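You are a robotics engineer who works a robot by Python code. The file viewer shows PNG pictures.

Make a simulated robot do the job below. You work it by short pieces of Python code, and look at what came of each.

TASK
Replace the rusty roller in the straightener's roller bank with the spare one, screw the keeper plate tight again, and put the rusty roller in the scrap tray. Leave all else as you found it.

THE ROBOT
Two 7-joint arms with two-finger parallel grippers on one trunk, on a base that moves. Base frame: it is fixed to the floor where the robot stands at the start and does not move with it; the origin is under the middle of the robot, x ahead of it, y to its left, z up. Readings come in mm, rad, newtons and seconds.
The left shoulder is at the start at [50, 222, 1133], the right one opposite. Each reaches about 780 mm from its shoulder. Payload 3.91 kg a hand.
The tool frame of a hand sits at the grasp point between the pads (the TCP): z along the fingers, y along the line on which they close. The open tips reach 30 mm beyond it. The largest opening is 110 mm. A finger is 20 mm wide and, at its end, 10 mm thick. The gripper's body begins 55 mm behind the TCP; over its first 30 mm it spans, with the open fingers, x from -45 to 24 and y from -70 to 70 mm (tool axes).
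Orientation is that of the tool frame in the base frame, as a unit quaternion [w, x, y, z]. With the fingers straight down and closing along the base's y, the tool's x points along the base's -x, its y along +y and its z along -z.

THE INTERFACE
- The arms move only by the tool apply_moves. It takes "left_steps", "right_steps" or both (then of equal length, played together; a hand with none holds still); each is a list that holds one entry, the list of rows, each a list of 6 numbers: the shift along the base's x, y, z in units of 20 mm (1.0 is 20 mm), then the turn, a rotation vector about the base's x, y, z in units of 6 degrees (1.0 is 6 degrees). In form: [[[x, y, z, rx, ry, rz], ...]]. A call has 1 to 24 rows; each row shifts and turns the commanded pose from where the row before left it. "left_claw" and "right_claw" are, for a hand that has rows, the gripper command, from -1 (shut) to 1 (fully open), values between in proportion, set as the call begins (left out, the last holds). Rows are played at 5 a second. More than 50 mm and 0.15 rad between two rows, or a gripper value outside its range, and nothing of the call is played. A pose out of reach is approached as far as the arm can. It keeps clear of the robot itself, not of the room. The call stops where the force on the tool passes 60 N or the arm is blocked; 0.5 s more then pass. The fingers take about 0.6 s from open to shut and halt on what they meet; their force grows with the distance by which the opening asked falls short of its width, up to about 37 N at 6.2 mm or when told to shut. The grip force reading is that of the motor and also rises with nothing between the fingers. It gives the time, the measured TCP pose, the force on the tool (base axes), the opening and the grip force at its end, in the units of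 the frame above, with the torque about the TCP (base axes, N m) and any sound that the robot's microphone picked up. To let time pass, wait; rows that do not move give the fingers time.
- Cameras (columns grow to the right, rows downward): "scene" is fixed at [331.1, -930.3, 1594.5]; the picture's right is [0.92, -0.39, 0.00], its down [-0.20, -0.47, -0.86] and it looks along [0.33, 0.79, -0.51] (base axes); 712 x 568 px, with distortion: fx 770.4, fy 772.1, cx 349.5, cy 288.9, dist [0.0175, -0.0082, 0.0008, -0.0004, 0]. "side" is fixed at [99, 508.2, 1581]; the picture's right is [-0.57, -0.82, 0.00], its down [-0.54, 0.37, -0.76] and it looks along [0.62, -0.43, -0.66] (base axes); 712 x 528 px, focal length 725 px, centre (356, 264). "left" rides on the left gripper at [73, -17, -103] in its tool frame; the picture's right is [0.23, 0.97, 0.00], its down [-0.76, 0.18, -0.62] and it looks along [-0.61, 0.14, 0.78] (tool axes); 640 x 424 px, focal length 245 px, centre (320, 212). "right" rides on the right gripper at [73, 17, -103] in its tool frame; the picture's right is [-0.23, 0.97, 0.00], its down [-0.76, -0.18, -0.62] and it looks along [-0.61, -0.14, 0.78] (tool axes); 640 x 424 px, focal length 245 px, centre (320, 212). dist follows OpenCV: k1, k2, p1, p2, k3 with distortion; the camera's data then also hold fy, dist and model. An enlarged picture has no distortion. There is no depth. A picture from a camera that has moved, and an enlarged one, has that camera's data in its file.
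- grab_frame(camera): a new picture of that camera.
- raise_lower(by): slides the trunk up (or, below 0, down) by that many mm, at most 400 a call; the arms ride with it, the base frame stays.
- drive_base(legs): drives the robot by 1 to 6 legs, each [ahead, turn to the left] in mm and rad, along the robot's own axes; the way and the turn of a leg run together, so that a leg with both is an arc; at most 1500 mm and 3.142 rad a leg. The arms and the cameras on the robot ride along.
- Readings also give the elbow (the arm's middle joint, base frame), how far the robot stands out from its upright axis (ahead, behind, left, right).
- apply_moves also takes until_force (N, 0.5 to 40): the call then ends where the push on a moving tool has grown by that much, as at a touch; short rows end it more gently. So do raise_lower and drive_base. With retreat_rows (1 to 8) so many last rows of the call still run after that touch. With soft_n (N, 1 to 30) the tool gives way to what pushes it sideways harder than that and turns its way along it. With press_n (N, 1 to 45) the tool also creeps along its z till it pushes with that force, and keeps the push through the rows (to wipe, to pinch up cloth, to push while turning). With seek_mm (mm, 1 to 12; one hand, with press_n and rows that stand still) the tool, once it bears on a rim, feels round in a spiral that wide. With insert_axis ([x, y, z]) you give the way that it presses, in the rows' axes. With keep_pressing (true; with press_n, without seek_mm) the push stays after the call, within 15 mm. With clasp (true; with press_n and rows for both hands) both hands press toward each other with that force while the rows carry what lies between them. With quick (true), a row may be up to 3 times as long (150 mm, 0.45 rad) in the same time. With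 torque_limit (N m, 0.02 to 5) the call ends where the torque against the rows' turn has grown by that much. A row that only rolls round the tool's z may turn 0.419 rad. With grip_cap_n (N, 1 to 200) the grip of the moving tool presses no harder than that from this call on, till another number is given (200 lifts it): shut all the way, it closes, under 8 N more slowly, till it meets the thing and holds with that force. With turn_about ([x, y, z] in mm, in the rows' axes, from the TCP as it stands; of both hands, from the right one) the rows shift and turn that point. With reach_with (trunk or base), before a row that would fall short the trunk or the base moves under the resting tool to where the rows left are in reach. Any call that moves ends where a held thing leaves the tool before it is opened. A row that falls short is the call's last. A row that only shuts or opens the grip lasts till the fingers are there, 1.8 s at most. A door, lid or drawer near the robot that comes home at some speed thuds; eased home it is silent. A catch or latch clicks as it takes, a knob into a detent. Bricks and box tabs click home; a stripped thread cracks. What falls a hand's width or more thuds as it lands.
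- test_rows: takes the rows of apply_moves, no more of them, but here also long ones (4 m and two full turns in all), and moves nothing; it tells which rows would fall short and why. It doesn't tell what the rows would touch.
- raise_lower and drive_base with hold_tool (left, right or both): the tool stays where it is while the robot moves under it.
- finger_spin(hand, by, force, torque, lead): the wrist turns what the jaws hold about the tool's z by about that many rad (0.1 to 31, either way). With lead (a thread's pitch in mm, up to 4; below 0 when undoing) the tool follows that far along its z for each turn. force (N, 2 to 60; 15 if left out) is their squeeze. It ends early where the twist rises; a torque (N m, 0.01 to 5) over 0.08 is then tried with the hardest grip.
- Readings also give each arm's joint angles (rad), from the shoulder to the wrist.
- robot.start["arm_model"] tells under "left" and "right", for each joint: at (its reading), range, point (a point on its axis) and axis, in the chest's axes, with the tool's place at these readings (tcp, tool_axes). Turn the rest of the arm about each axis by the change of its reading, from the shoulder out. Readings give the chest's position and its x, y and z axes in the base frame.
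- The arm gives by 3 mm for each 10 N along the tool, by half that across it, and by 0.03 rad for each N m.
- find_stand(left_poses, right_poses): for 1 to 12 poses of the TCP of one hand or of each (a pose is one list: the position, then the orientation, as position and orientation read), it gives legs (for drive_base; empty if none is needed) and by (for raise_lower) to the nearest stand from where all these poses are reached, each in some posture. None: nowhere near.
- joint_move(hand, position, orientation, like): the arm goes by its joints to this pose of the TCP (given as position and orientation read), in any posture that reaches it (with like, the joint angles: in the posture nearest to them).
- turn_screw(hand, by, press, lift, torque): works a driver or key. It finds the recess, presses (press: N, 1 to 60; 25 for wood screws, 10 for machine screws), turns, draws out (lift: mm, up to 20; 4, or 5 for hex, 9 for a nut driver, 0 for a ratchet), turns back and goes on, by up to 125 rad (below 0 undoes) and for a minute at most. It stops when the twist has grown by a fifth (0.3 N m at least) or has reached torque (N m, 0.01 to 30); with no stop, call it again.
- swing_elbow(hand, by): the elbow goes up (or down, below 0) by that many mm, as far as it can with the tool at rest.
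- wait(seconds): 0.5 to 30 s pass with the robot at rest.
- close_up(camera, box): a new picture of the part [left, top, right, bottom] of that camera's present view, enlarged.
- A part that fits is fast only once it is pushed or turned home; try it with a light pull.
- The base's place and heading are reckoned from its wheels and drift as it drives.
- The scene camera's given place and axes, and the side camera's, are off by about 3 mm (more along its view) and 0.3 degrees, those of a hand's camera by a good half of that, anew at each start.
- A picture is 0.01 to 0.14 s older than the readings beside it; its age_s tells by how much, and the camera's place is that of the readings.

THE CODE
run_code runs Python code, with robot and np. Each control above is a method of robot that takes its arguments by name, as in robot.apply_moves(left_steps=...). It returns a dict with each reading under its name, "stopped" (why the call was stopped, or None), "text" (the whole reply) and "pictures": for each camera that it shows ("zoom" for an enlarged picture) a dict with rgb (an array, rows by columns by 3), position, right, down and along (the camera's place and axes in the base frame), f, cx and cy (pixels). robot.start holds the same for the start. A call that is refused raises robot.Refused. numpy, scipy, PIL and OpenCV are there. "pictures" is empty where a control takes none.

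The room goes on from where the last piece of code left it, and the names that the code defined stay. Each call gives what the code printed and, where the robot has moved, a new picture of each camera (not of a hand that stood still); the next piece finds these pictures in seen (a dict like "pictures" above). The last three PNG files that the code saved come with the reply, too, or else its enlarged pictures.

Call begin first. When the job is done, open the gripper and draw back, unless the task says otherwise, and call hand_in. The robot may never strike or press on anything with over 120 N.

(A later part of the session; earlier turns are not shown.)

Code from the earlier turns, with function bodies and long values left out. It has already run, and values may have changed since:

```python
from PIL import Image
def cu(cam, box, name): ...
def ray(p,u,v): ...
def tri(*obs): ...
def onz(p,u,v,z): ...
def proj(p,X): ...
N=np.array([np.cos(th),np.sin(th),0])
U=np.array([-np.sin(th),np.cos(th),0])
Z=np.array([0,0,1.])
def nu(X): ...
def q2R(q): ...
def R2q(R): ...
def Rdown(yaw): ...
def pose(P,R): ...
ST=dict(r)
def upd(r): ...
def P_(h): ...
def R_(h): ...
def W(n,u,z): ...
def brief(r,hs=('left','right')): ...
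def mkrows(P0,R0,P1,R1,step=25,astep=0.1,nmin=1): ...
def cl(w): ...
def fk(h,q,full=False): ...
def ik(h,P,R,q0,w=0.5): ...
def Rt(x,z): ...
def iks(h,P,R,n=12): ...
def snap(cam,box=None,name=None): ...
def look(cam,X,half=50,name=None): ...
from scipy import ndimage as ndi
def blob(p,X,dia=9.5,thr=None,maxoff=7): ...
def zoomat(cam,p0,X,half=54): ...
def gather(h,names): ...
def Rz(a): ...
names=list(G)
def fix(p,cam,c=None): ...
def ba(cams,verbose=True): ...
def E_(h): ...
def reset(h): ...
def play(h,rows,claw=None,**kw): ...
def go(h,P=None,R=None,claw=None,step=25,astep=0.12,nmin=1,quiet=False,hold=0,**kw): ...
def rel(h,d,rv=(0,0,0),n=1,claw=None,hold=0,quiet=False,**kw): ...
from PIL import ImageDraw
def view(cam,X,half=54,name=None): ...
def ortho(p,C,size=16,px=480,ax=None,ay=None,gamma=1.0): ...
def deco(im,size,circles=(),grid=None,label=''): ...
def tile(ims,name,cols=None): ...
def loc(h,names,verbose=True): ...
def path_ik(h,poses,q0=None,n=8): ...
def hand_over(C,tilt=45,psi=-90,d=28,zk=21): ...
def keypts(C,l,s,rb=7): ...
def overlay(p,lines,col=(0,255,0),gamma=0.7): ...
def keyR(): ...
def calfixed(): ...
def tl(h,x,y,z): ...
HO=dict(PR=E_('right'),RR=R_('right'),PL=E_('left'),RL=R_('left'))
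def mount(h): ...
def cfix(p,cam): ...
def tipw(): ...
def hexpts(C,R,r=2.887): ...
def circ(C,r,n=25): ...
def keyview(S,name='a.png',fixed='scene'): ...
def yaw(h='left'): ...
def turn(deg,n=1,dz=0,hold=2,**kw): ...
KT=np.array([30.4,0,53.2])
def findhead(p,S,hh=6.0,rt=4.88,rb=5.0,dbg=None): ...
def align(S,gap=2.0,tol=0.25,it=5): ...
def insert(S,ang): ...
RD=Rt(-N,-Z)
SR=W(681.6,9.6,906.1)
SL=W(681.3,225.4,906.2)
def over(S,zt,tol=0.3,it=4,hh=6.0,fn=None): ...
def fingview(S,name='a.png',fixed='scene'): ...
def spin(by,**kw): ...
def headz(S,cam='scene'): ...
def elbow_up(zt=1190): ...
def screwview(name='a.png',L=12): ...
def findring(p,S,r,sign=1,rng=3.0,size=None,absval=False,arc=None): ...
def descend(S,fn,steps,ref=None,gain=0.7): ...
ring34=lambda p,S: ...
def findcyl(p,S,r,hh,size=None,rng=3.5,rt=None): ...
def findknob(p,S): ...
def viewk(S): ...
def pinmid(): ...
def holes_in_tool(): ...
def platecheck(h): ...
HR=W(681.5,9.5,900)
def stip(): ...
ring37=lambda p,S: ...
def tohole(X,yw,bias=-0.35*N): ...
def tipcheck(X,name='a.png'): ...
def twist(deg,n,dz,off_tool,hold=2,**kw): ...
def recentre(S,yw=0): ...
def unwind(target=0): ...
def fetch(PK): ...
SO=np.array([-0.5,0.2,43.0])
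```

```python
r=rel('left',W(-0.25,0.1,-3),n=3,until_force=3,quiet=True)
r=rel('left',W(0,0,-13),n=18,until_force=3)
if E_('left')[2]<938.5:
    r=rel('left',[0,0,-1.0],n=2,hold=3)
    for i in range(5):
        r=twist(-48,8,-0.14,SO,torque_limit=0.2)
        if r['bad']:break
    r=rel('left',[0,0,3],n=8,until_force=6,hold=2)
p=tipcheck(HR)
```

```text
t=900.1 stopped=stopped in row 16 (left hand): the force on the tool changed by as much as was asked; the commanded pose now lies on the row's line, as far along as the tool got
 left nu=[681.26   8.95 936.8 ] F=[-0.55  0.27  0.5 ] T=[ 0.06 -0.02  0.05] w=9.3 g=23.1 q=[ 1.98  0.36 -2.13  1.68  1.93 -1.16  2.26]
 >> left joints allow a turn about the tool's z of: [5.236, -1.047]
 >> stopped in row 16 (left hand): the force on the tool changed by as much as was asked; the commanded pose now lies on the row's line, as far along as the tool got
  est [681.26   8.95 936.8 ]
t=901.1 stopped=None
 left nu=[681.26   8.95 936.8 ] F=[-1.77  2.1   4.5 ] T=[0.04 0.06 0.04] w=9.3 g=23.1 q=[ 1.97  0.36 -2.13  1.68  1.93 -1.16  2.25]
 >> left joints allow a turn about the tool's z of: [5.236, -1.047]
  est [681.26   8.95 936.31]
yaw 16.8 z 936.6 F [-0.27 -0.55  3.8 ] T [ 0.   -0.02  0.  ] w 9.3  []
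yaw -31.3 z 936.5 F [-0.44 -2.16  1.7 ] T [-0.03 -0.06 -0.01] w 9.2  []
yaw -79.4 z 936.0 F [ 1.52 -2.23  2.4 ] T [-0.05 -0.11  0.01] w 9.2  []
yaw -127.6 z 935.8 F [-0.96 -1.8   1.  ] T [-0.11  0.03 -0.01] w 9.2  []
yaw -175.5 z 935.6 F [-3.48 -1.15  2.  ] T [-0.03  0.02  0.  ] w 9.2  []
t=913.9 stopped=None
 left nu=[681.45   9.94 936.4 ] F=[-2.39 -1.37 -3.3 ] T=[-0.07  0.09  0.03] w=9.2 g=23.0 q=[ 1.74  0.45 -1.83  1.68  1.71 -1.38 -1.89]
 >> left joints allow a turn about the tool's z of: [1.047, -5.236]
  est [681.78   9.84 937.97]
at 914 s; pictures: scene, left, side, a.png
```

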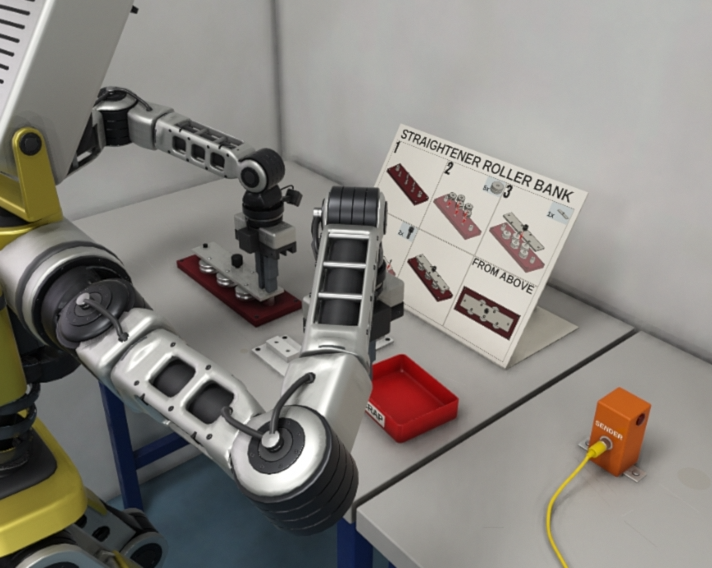

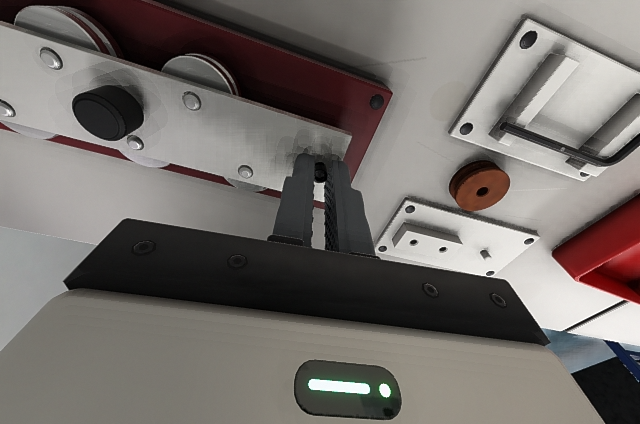

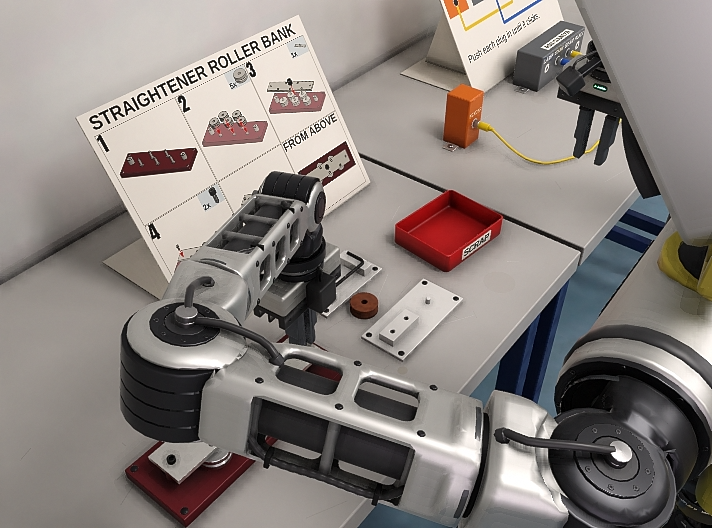

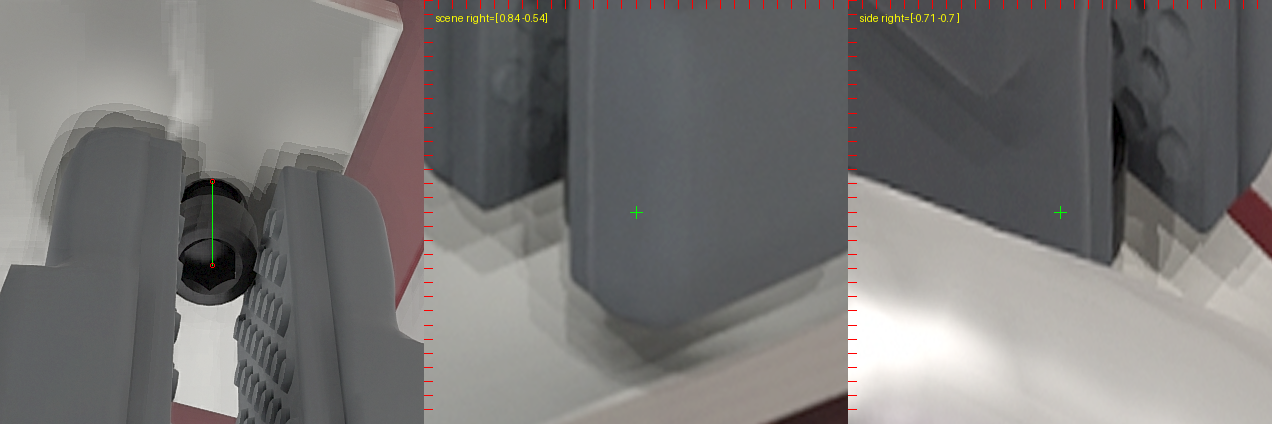

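```python
rel('left',[0,0,-1.2],hold=1,quiet=True)
H=recentre(SR*[1,1,0]+910.7*Z)
r=spin(31,lead=1.0,force=15)
p=fingview(SR+2*Z)
```

```text
elbow [ 546.14  248.44 1227.4 ] [1.946, 0.398, -2.037, 1.676, 1.902, -1.241, -1.936]
  z 949.3 found [681.08   9.34 910.7 ] 160 err [-0.86 -0.23]
  z 945.9 found [681.61   9.16 910.7 ] 183 err [ 0.15 -0.25]
  z 942.2 found [681.62   9.43 910.7 ] 217 err [0.43 0.29]
  z 939.4 found [681.69   9.7  910.7 ] 250 err [0.13 0.59]
  z 937.4 found [681.44  10.13 910.7 ] 255 err [0.12 0.73]
t=990.1 stopped=None
 left nu=[681.04   9.96 934.2 ] F=[-0.76 -0.09 -0.1 ] T=[-0.04  0.    0.  ] w=16.8 g=0.1 q=[ 1.29  0.43 -1.24  1.68  1.33 -1.82 -2.7 ]
 >> fingers rolled: 22.689
 >> strokes: 8
yaw 138.71995056180813
at 990 s; pictures: scene, left, side, a.png
```

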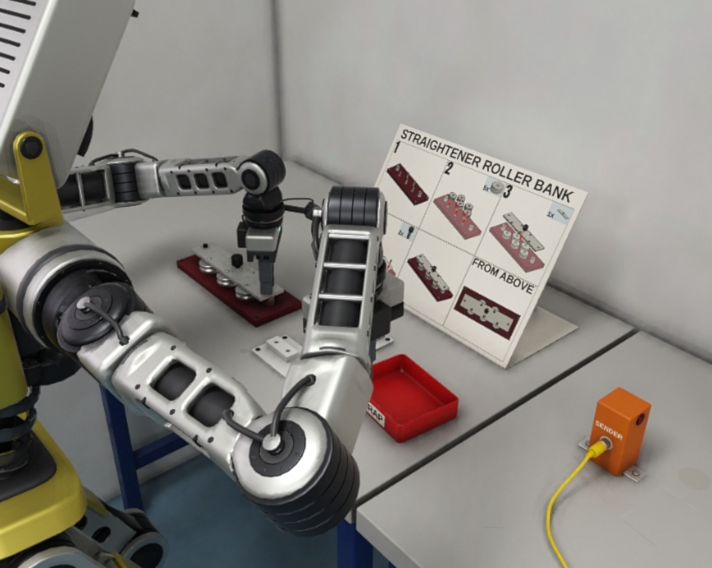

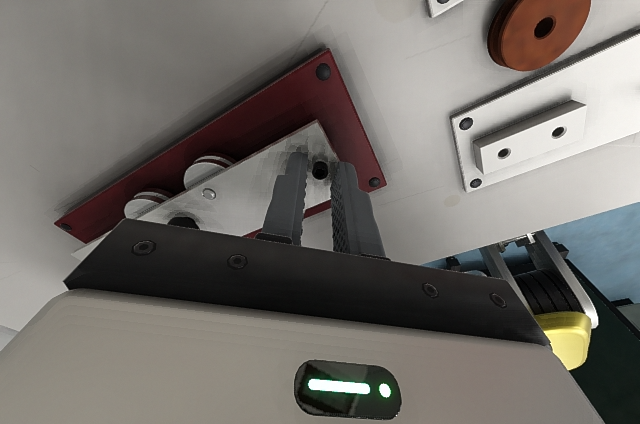

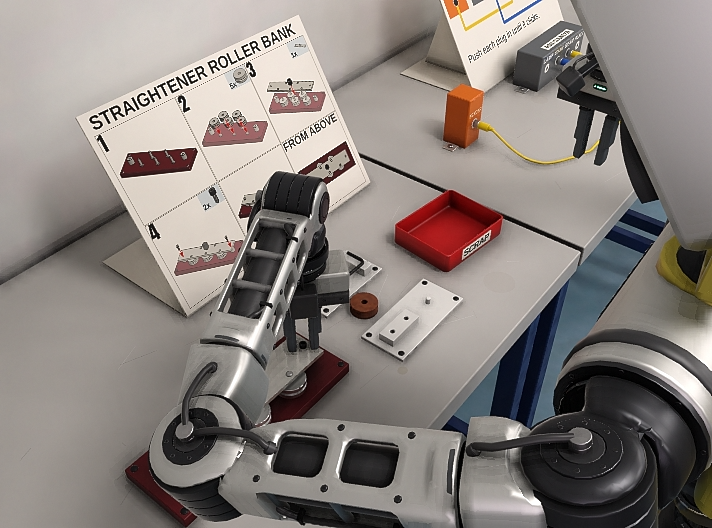

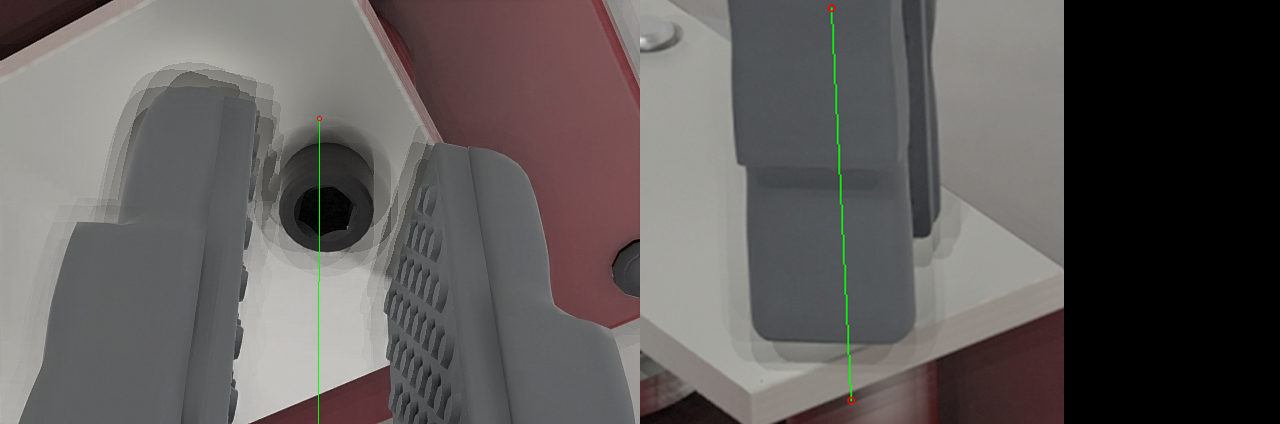

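```python
rel('left',[0,0,0],claw=cl(22),hold=1,quiet=True)
rel('left',[0,0,24],n=4,quiet=True)
elbow_up(1230);unwind()
im0=headz(SR)
H=recentre(SR*[1,1,0]+907.0*Z)
r=spin(12,lead=1.0,force=15)
rel('left',[0,0,0],claw=cl(22),hold=1,quiet=True)
rel('left',[0,0,24],n=4,quiet=True)
elbow_up(1230);unwind()
tile([im0,headz(SR)],'a.png')
```

```text
elbow [ 547.87  249.69 1225.  ] [1.93, 0.403, -1.993, 1.681, 1.876, -1.292, -2.716]
elbow [ 531.84  236.96 1272.3 ] [2.112, 0.342, -2.19, 1.696, 2.065, -1.133, 1.066]
  z 945.0 found [681.4    9.98 907.  ] 203 err [-0.24  0.31]
  z 941.4 found [681.03   9.52 907.  ] 190 err [-0.43 -0.27]
  z 937.6 found [681.32   9.94 907.  ] 213 err [-0.02  0.57]
  z 934.4 found [681.62   9.91 907.  ] 208 err [0.33 0.42]
  z 932.4 found [682.03  10.45 907.  ] 205 err [0.63 0.86]
t=1037.9 stopped=it turns too hard, or the strokes slip, at about 0.16 N m
 left nu=[681.87  10.65 932.2 ] F=[-0.37 -0.2   0.2 ] T=[-0.01  0.    0.01] w=16.9 g=0.2 q=[ 1.55  0.48 -1.59  1.67  1.56 -1.54 -0.24]
 >> fingers rolled: 4.067
 >> strokes: 5
 >> stopped: it turns too hard, or the strokes slip, at about 0.16 N m
yaw -81.52333599437378
elbow [ 549.14  251.82 1225.9 ] [1.939, 0.405, -2.012, 1.674, 1.904, -1.262, -0.298]
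at 1044 s; pictures: scene, left, side, a.png
```

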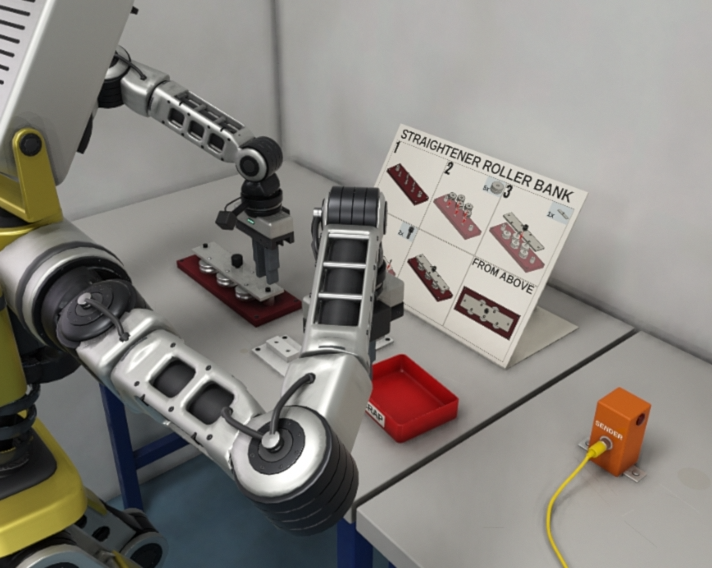

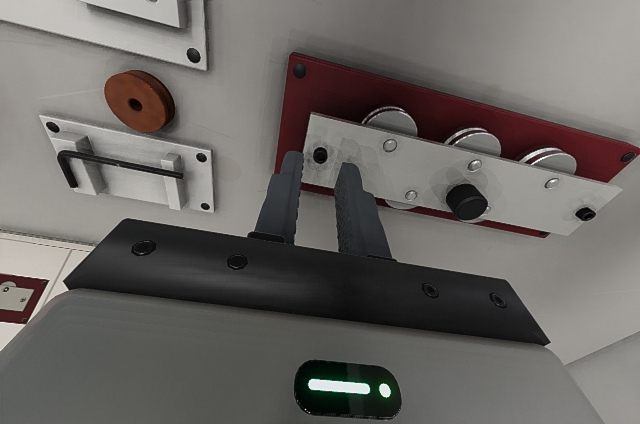

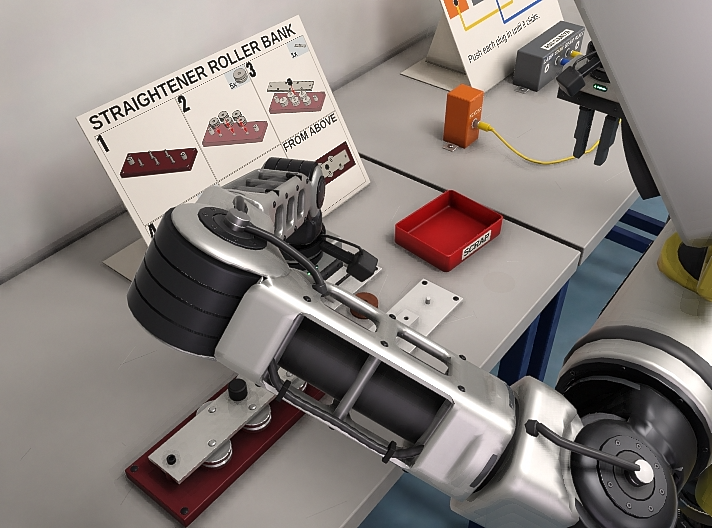

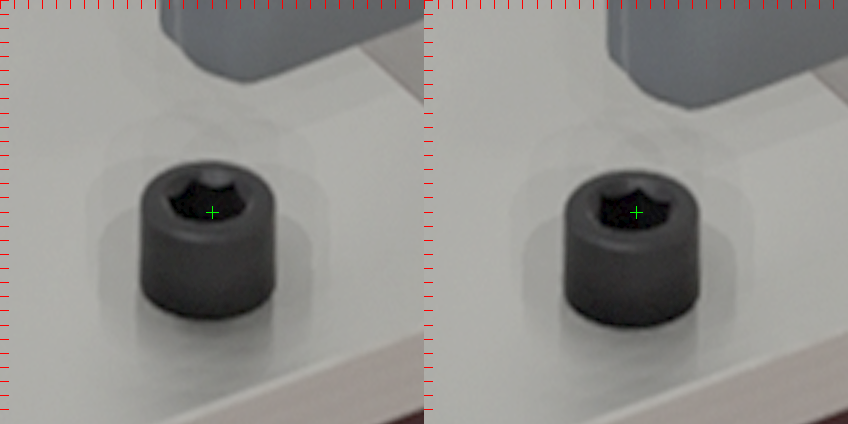

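```python
def socket(S):
    go('left',S+W(62,16,62),RD,quiet=True)
    p=view('left',S);H,n=findhead(p,S);print('head',nu(H),n)
    g=ndi.gaussian_filter(ortho(p,H,10,400).astype(float).mean(2),1.5)
    gy,gx=np.gradient(g);yy,xx=np.mgrid[:400,:400];rr=np.hypot(xx-199.5,yy-199.5)/40
    m=(rr>2.1)&(rr<3.0);a=np.arctan2(-gy,gx)[m];w=(gx**2+gy**2)[m]
    ang=np.degrees(np.angle((w*np.exp(6j*a)).sum()))/6
    im=deco(ortho(p,H,16,400,gamma=0.45),16,[4.88],label='%.1f'%ang)
    I=Image.fromarray(im);d=ImageDraw.Draw(I)
    d.line([(200-25*3.6*np.sin(np.radians(ang+k)),200-25*3.6*np.cos(np.radians(ang+k))) for k in range(0,361,60)],fill=(255,0,0))
    return H,ang,np.array(I)
rel('left',[0,0,25],n=2,quiet=True)
go('left',SL+70*Z,RD,quiet=True)
H=recentre(SL*[1,1,0]+906.7*Z)
r=spin(12,lead=1.0,force=15)
rel('left',[0,0,0],claw=cl(22),hold=1,quiet=True)
rel('left',[0,0,36],n=4,quiet=True)
elbow_up(1230);unwind()
Image.fromarray(headz(SL)).save('b.png')
HL_,aL,i1=socket(SL);HR_,aR,i2=socket(SR);print(aL,aR)
tile([i1,i2],'a.png')
```

```text
elbow [ 443.68  382.71 1223.3 ] [2.114, 0.958, -2.152, 1.747, 1.848, -1.403, 0.667]
  z 944.4 found [682.88 225.75 906.7 ] 211 err [2.15 0.  ]
  z 940.3 found [682.68 225.15 906.7 ] 224 err [ 0.82 -0.77]
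  z 936.6 found [681.55 225.68 906.7 ] 199 err [-0.86  0.28]
  z 933.5 found [682.22 225.49 906.7 ] 200 err [ 0.33 -0.19]
  z 932.0 found [681.61 225.47 906.7 ] 188 err [-0.4  -0.27]
t=1110.3 stopped=it turns too hard, or the strokes slip, at about 0.13 N m
 left nu=[681.06 224.9  932.2 ] F=[0.75 1.45 0.  ] T=[ 0.03 -0.01 -0.01] w=36.6 g=0.0 q=[ 1.16  0.99 -1.08  1.75  1.39 -1.74 -0.81]
 >> fingers rolled: 10.524
 >> strokes: 7
 >> stopped: it turns too hard, or the strokes slip, at about 0.13 N m
yaw -85.24265171262746
elbow [ 446.81  377.81 1230.9 ] [2.162, 0.927, -2.299, 1.752, 1.89, -1.286, -0.852]
head [680.96 224.61 906.2 ] 207
head [681.71   9.57 906.1 ] 199
-14.602192403513115 -13.51167022676884
at 1120 s; pictures: scene, left, side, b.png, a.png
```

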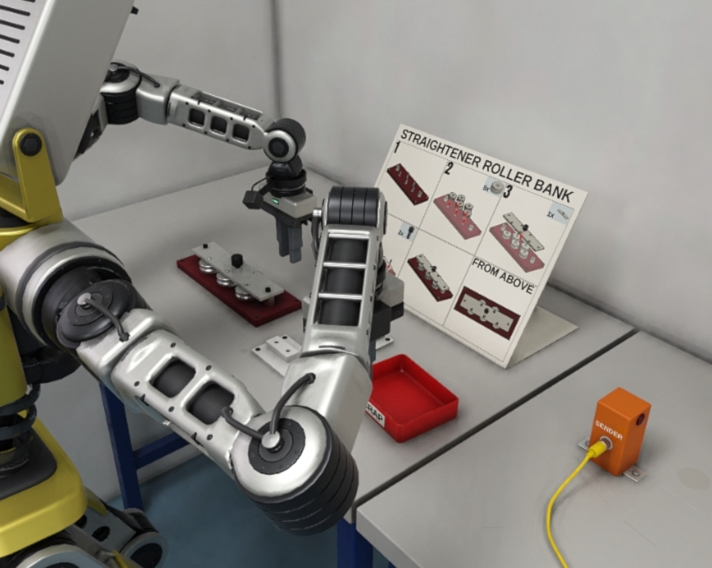

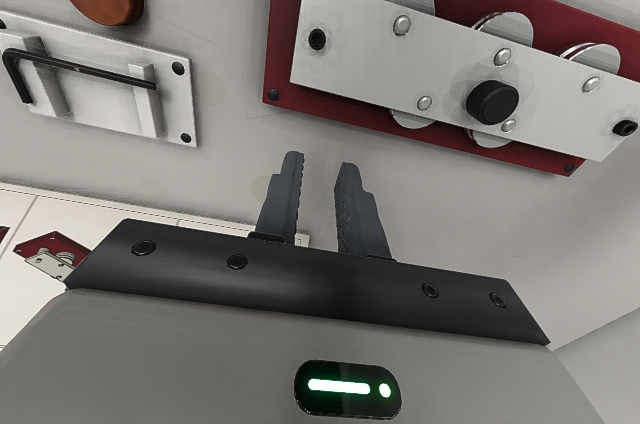

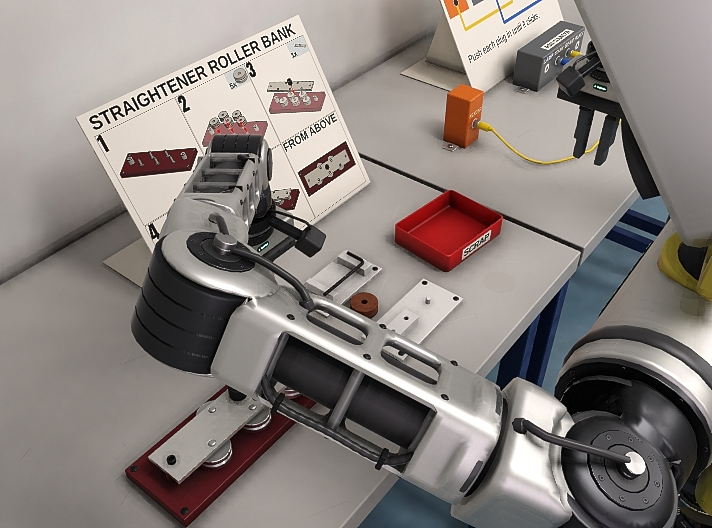

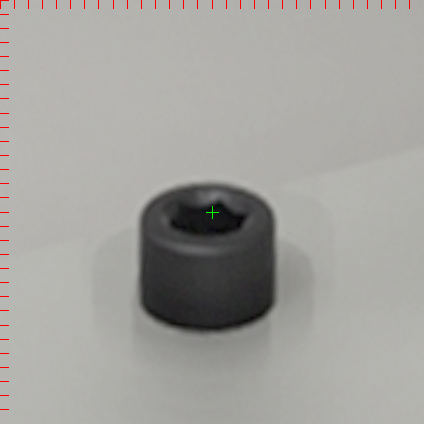

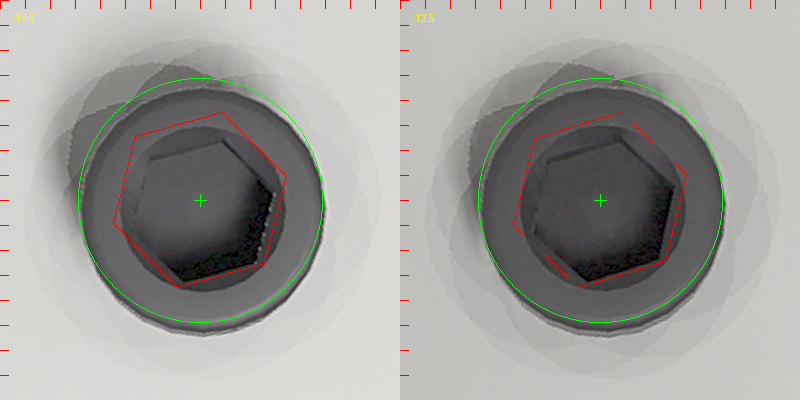

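```python
go('left',W(620,200,1060),RD,quiet=True,claw=cl(26))
go('right',W(690,-220,1030),Rt(U,-Z),claw=cl(22),quiet=True)
go('right',W(736,-124,940),Rt(U,-Z),quiet=True,step=15)
go('right',W(736,-124,905.3),Rt(U,-Z),step=6,until_force=5)
X=loc('right',names)
kv=view('right',W(735,-124,882.5),90)
Image.fromarray(deco(ortho(kv,E_('right')*[1,1,0]+883*Z,80,600),80)).save('b.png')
```

```text
t=1129.5 stopped=None
 right nu=[ 737.06 -125.64  906.7 ] F=[-0.25 -0.13 -0.4 ] T=[ 0.01 -0.    0.02] w=22.2 g=0.0 q=[ 1.57  0.31 -1.7   1.36 -1.54  1.45 -0.5 ]
 >> right joints allow a turn about the tool's z of: [3.491, -2.443]
  est [ 736.37 -124.58  905.79] rot err [ 0.    0.   -0.11]
loc ['kb1', 'kb3', 'sbA', 'sbB'] true-est [ 0.7   0.53 -0.7 ] true [ 737.37 -123.97  905.25] read [ 737.06 -125.64  906.7 ]
at 1129 s; pictures: scene, right, left, side, b.png
```

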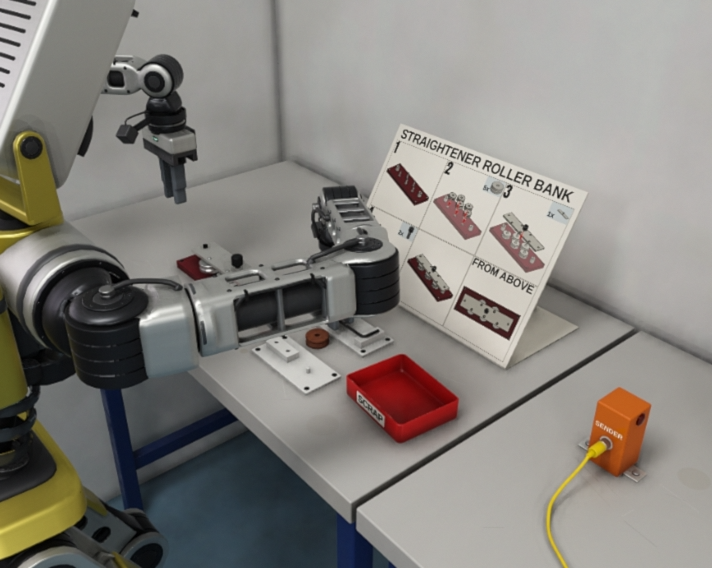

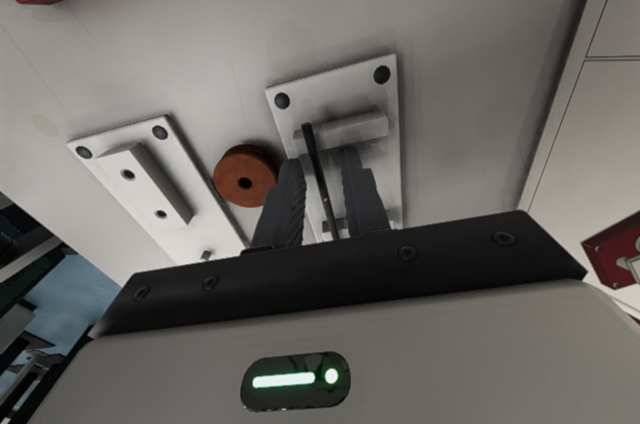

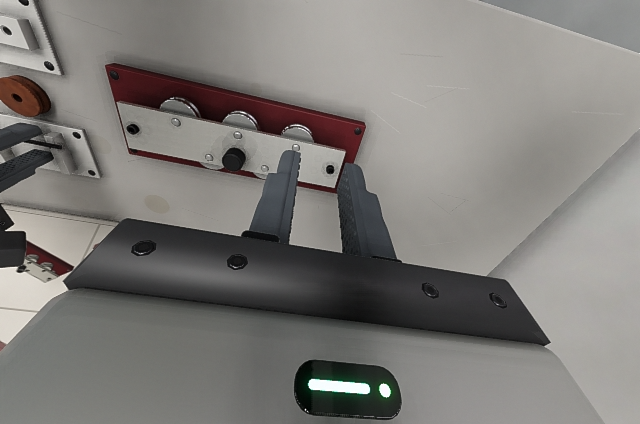

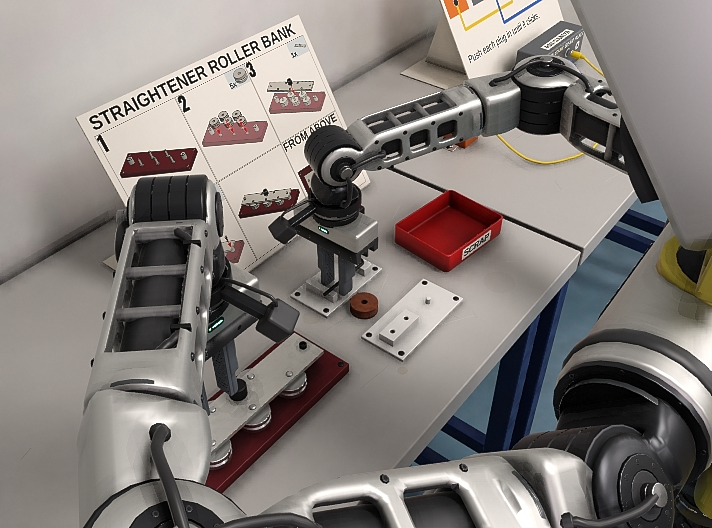

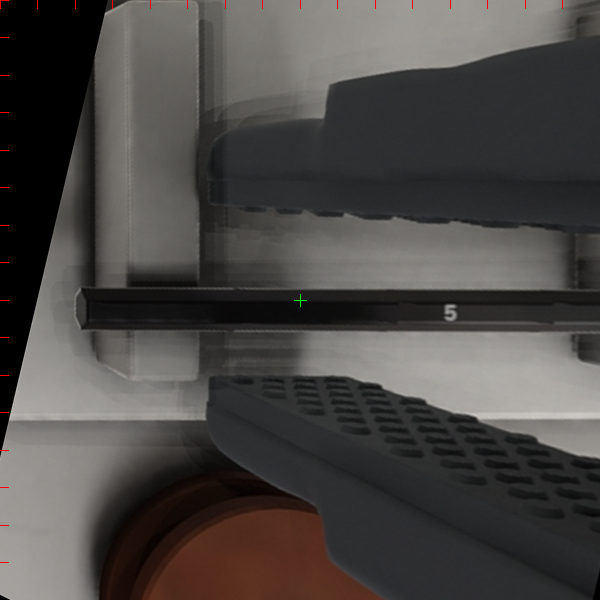

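```python
rel('right',-1.3*N,hold=1,quiet=True)
KEYPOSE2=loc('right',names)
r=rel('right',[0,0,0],claw=-1,hold=4)
assert ST['right_width']>2.5
rel('right',[0,0,25],n=5,quiet=True)
go('right',W(725,-124,1000),quiet=True,step=15)
go('right',HO['PR'],HO['RR'],quiet=True,step=15,astep=0.1)
go('left',HO['PL']-70*HO['RL'][:,2],HO['RL'],claw=cl(26),quiet=True)
go('left',HO['PL']-25*HO['RL'][:,2],HO['RL'],step=10,until_force=5,quiet=True)
go('left',HO['PL'],HO['RL'],step=5,until_force=4)
p=view('left',tl('left',15,0,30),70)
mid=[[tl('left',-20,0,21),tl('left',30,0,21),tl('left',30,0,53.5)],[tl('left',10,-13.3,30),tl('left',10,13.3,30)]]
tile([overlay(p,mid),overlay(view('scene',tl('left',15,0,30),60),mid)],'a.png')
```

```text
loc ['kb1', 'kb3', 'sbA', 'sbB'] true-est [ 0.7   1.55 -0.7 ] true [ 736.48 -122.74  905.06] read [ 736.28 -124.78  905.7 ]
t=1131.3 stopped=None
 right nu=[ 736.28 -124.78  905.7 ] F=[-0.18 -0.26 -0.6 ] T=[-0.01  0.    0.01] w=4.2 g=37.2 q=[ 1.57  0.31 -1.7   1.37 -1.54  1.45 -0.5 ]
 >> right joints allow a turn about the tool's z of: [3.491, -2.443]
  est [ 735.78 -124.29  905.76]
t=1144.3 stopped=None
 left nu=[ 649.56  -74.87 1014.3 ] F=[ 0.35 -0.21 -0.2 ] T=[0.   0.   0.02] w=25.2 g=0.0 q=[ 1.89  0.64 -1.91  1.9   2.21 -0.65  0.93]
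 >> left joints allow a turn about the tool's z of: [4.189, -2.443]
  est [ 649.15  -74.62 1014.36] rot err [-0.3  -0.28  0.13]
at 1144 s; pictures: scene, right, left, side, a.png
```

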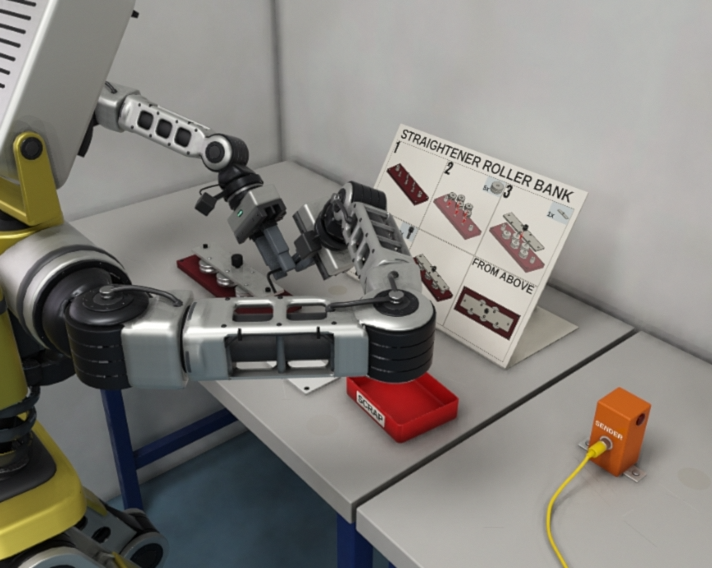

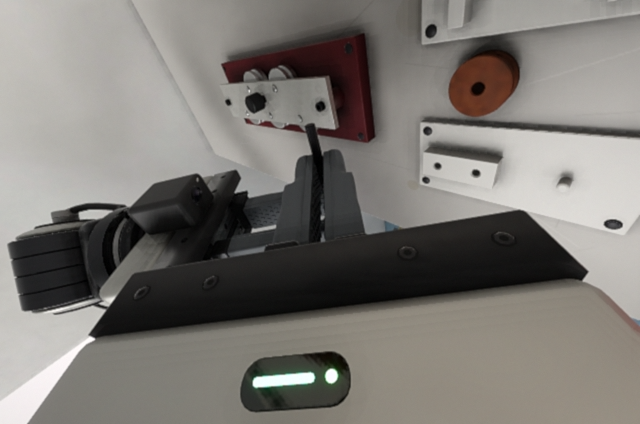

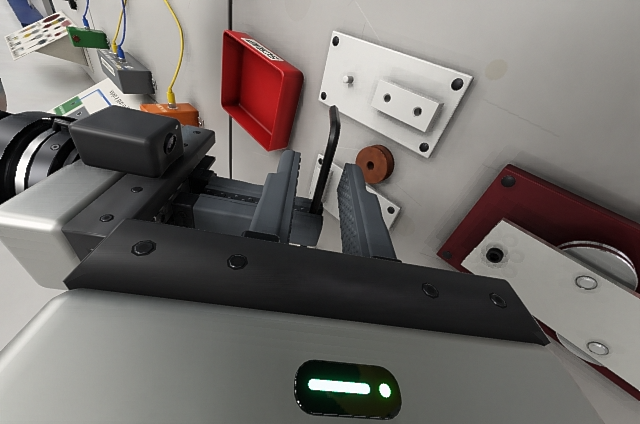

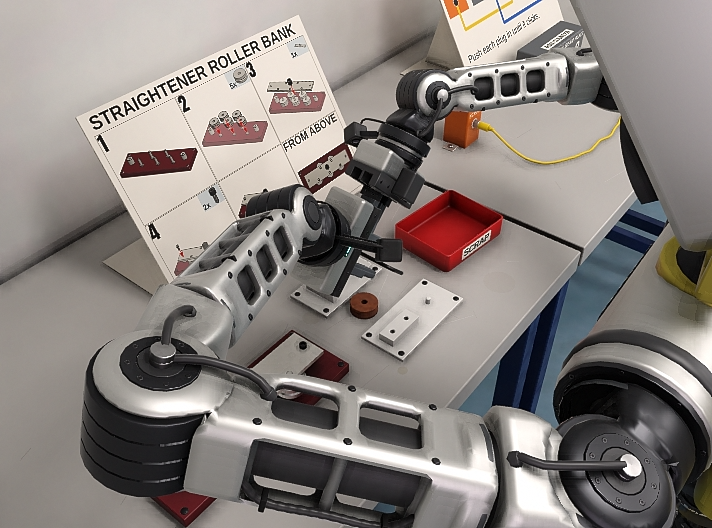

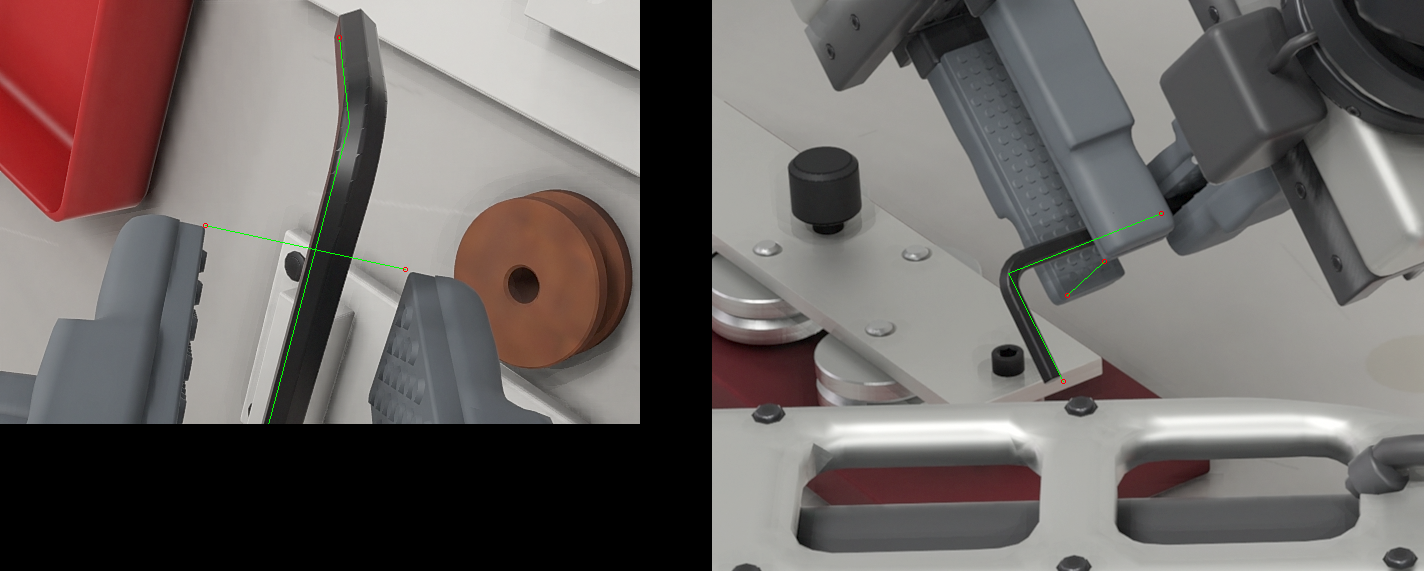

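```python
rel('left',1.7*R_('left')[:,1],hold=1,quiet=True)
rel('left',[0,0,0],claw=cl(10),hold=2,quiet=True,grip_cap_n=200)
r=rel('left',[0,0,0],claw=-1,hold=4);brief(r,('right',))
HO2=dict(PR=E_('right'),RR=R_('right'),PL=E_('left'),RL=R_('left'))
assert ST['left_width']>2.5 and ST['left_grasp_force']>30
rel('right',[0,0,0],claw=cl(26),hold=3,quiet=True)
rel('right',-60*R_('right')[:,2],n=8,quiet=True)
go('right',W(600,-330,1080),Rt(N,-Z),quiet=True)
go('right',W(520,-420,1060),Rt(U,-Z),quiet=True)
RK=Rz(46.5)@RD
go('left',SR+40*Z-RK@KT,RK,quiet=True,step=15)
go('left',SR+6*Z-RK@KT,RK,step=5,until_force=3)
p,q=keyview(SR)
R=R_('left');Image.fromarray(deco(ortho(p,tipw(),12,480,ax=-R[:,1],ay=R[:,0],gamma=0.5),12,[2.887])).save('b.png')
```

```text
t=1147.4 stopped=None
 left nu=[ 648.71  -74.2  1012.7 ] F=[-0.75 -0.4  -0.2 ] T=[-0.03 -0.09 -0.08] w=3.8 g=36.9 q=[ 1.89  0.64 -1.91  1.9   2.21 -0.66  0.92]
 >> left joints allow a turn about the tool's z of: [4.189, -2.443]
  est [ 649.32  -74.02 1013.17]
t=1147.4 stopped=None
 right nu=[ 681.66 -105.69 1016.2 ] F=[ 0.28  0.23 -0.1 ] T=[0.01 0.07 0.09] w=4.2 g=37.1 q=[ 1.56  0.75 -1.5   1.8  -1.13  0.96  0.95]
 >> left joints allow a turn about the tool's z of: [4.189, -2.443]
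t=1160.1 stopped=None
 left nu=[702.45  29.85 965.8 ] F=[ 0.42 -0.34 -0.7 ] T=[-0.01  0.02 -0.03] w=3.8 g=37.2 q=[ 2.08  0.37 -2.2   1.61  2.07 -1.17  1.78]
 >> left joints allow a turn about the tool's z of: [4.887, -1.396]
  est [702.5   31.06 965.46] rot err [-0.22 -0.06 -0.1 ]
tip [681.96   8.67 912.46] tip-S [ 0.36 -0.93  6.36]
at 1160 s; pictures: scene, right, left, side, a.png, b.png
```

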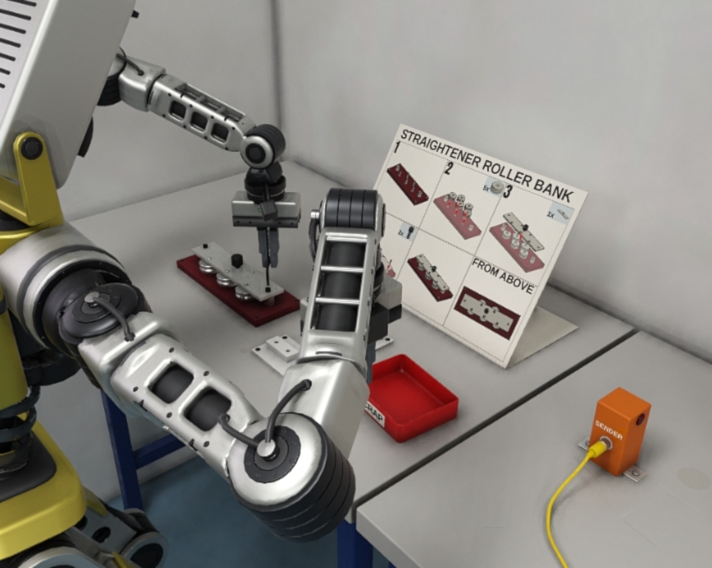

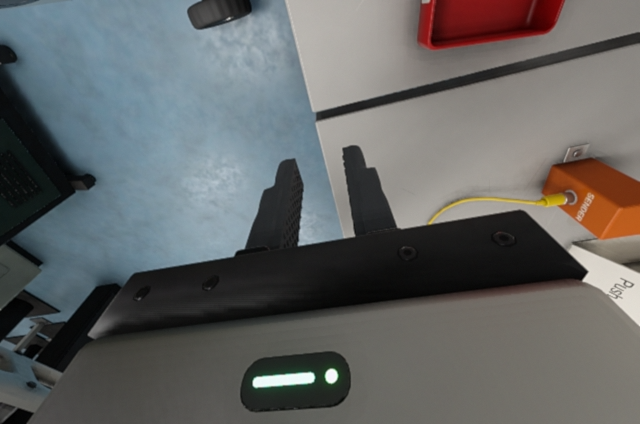

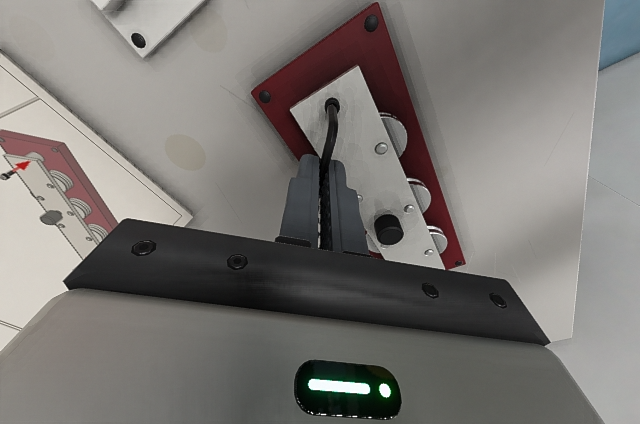

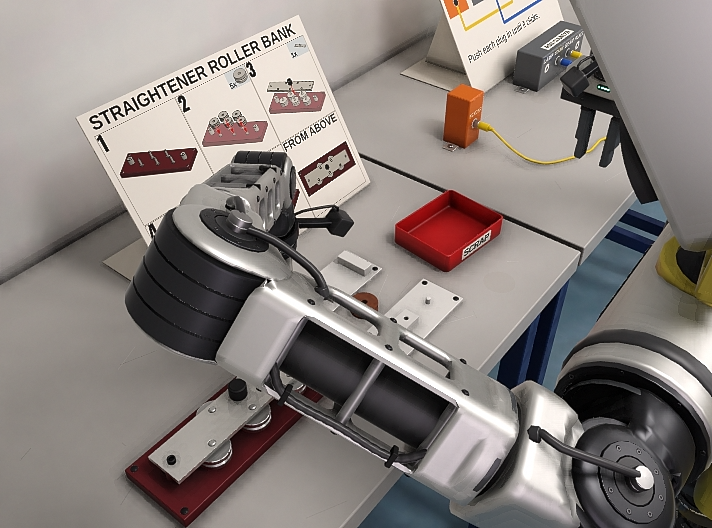

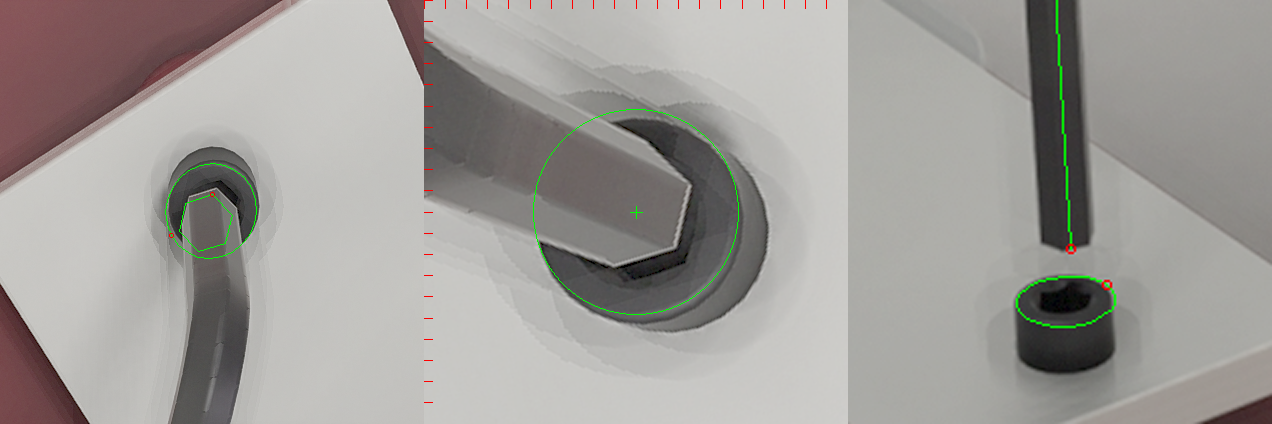

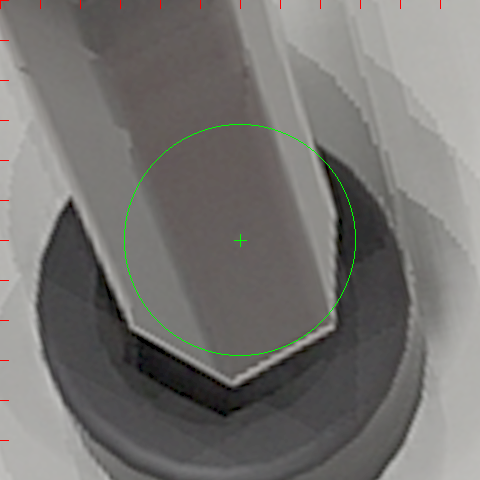

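```python
KT=np.array([31.2,0.15,52.8])
def insert2(S,ang):
    R=Rz(ang)@RD
    go('left',S+9*Z-R@KT,R,quiet=True,step=10)
    H,p=descend(S,findhead,[2.5,2.5,2,0],ref=tipw,gain=0.5)
    e=H-tipw();e[2]=0
    r=rel('left',0.5*e-2*Z,n=3,until_force=4,quiet=True)
    if not r['stopped']: r=rel('left',W(0,0,-5.3),n=12,until_force=4,quiet=True)
    r=upd(robot.wait(seconds=0.5));print('depth',S[2]-(P_('left')+R_('left')@KT)[2],S[2]-tipw()[2],'F',nu(np.array(r['left_ft_force'])))
SRt=W(681.4,9.6,905.9);SLt=W(681.1,225.2,905.9)
insert2(SRt,46.5)
p,q=keyview(SRt)
```

```text
z 967.7 found [681.26  10.71 905.9 ] 215 err [-0.12  0.81]
  z 965.5 found [681.16  10.48 905.9 ] 218 err [-0.19  0.59]
  z 963.0 found [681.59   9.16 905.9 ] 204 err [ 0.03 -1.14]
  z 961.0 found [681.84   9.64 905.9 ] 213 err [ 0.37 -0.3 ]
depth 3.7962421030935047 4.767169281245174 F [-0.49 -1.63  1.7 ]
tip [681.75   9.66 901.35] tip-S [ 0.35  0.06 -4.55]
at 1167 s; pictures: scene, left, side, a.png
```

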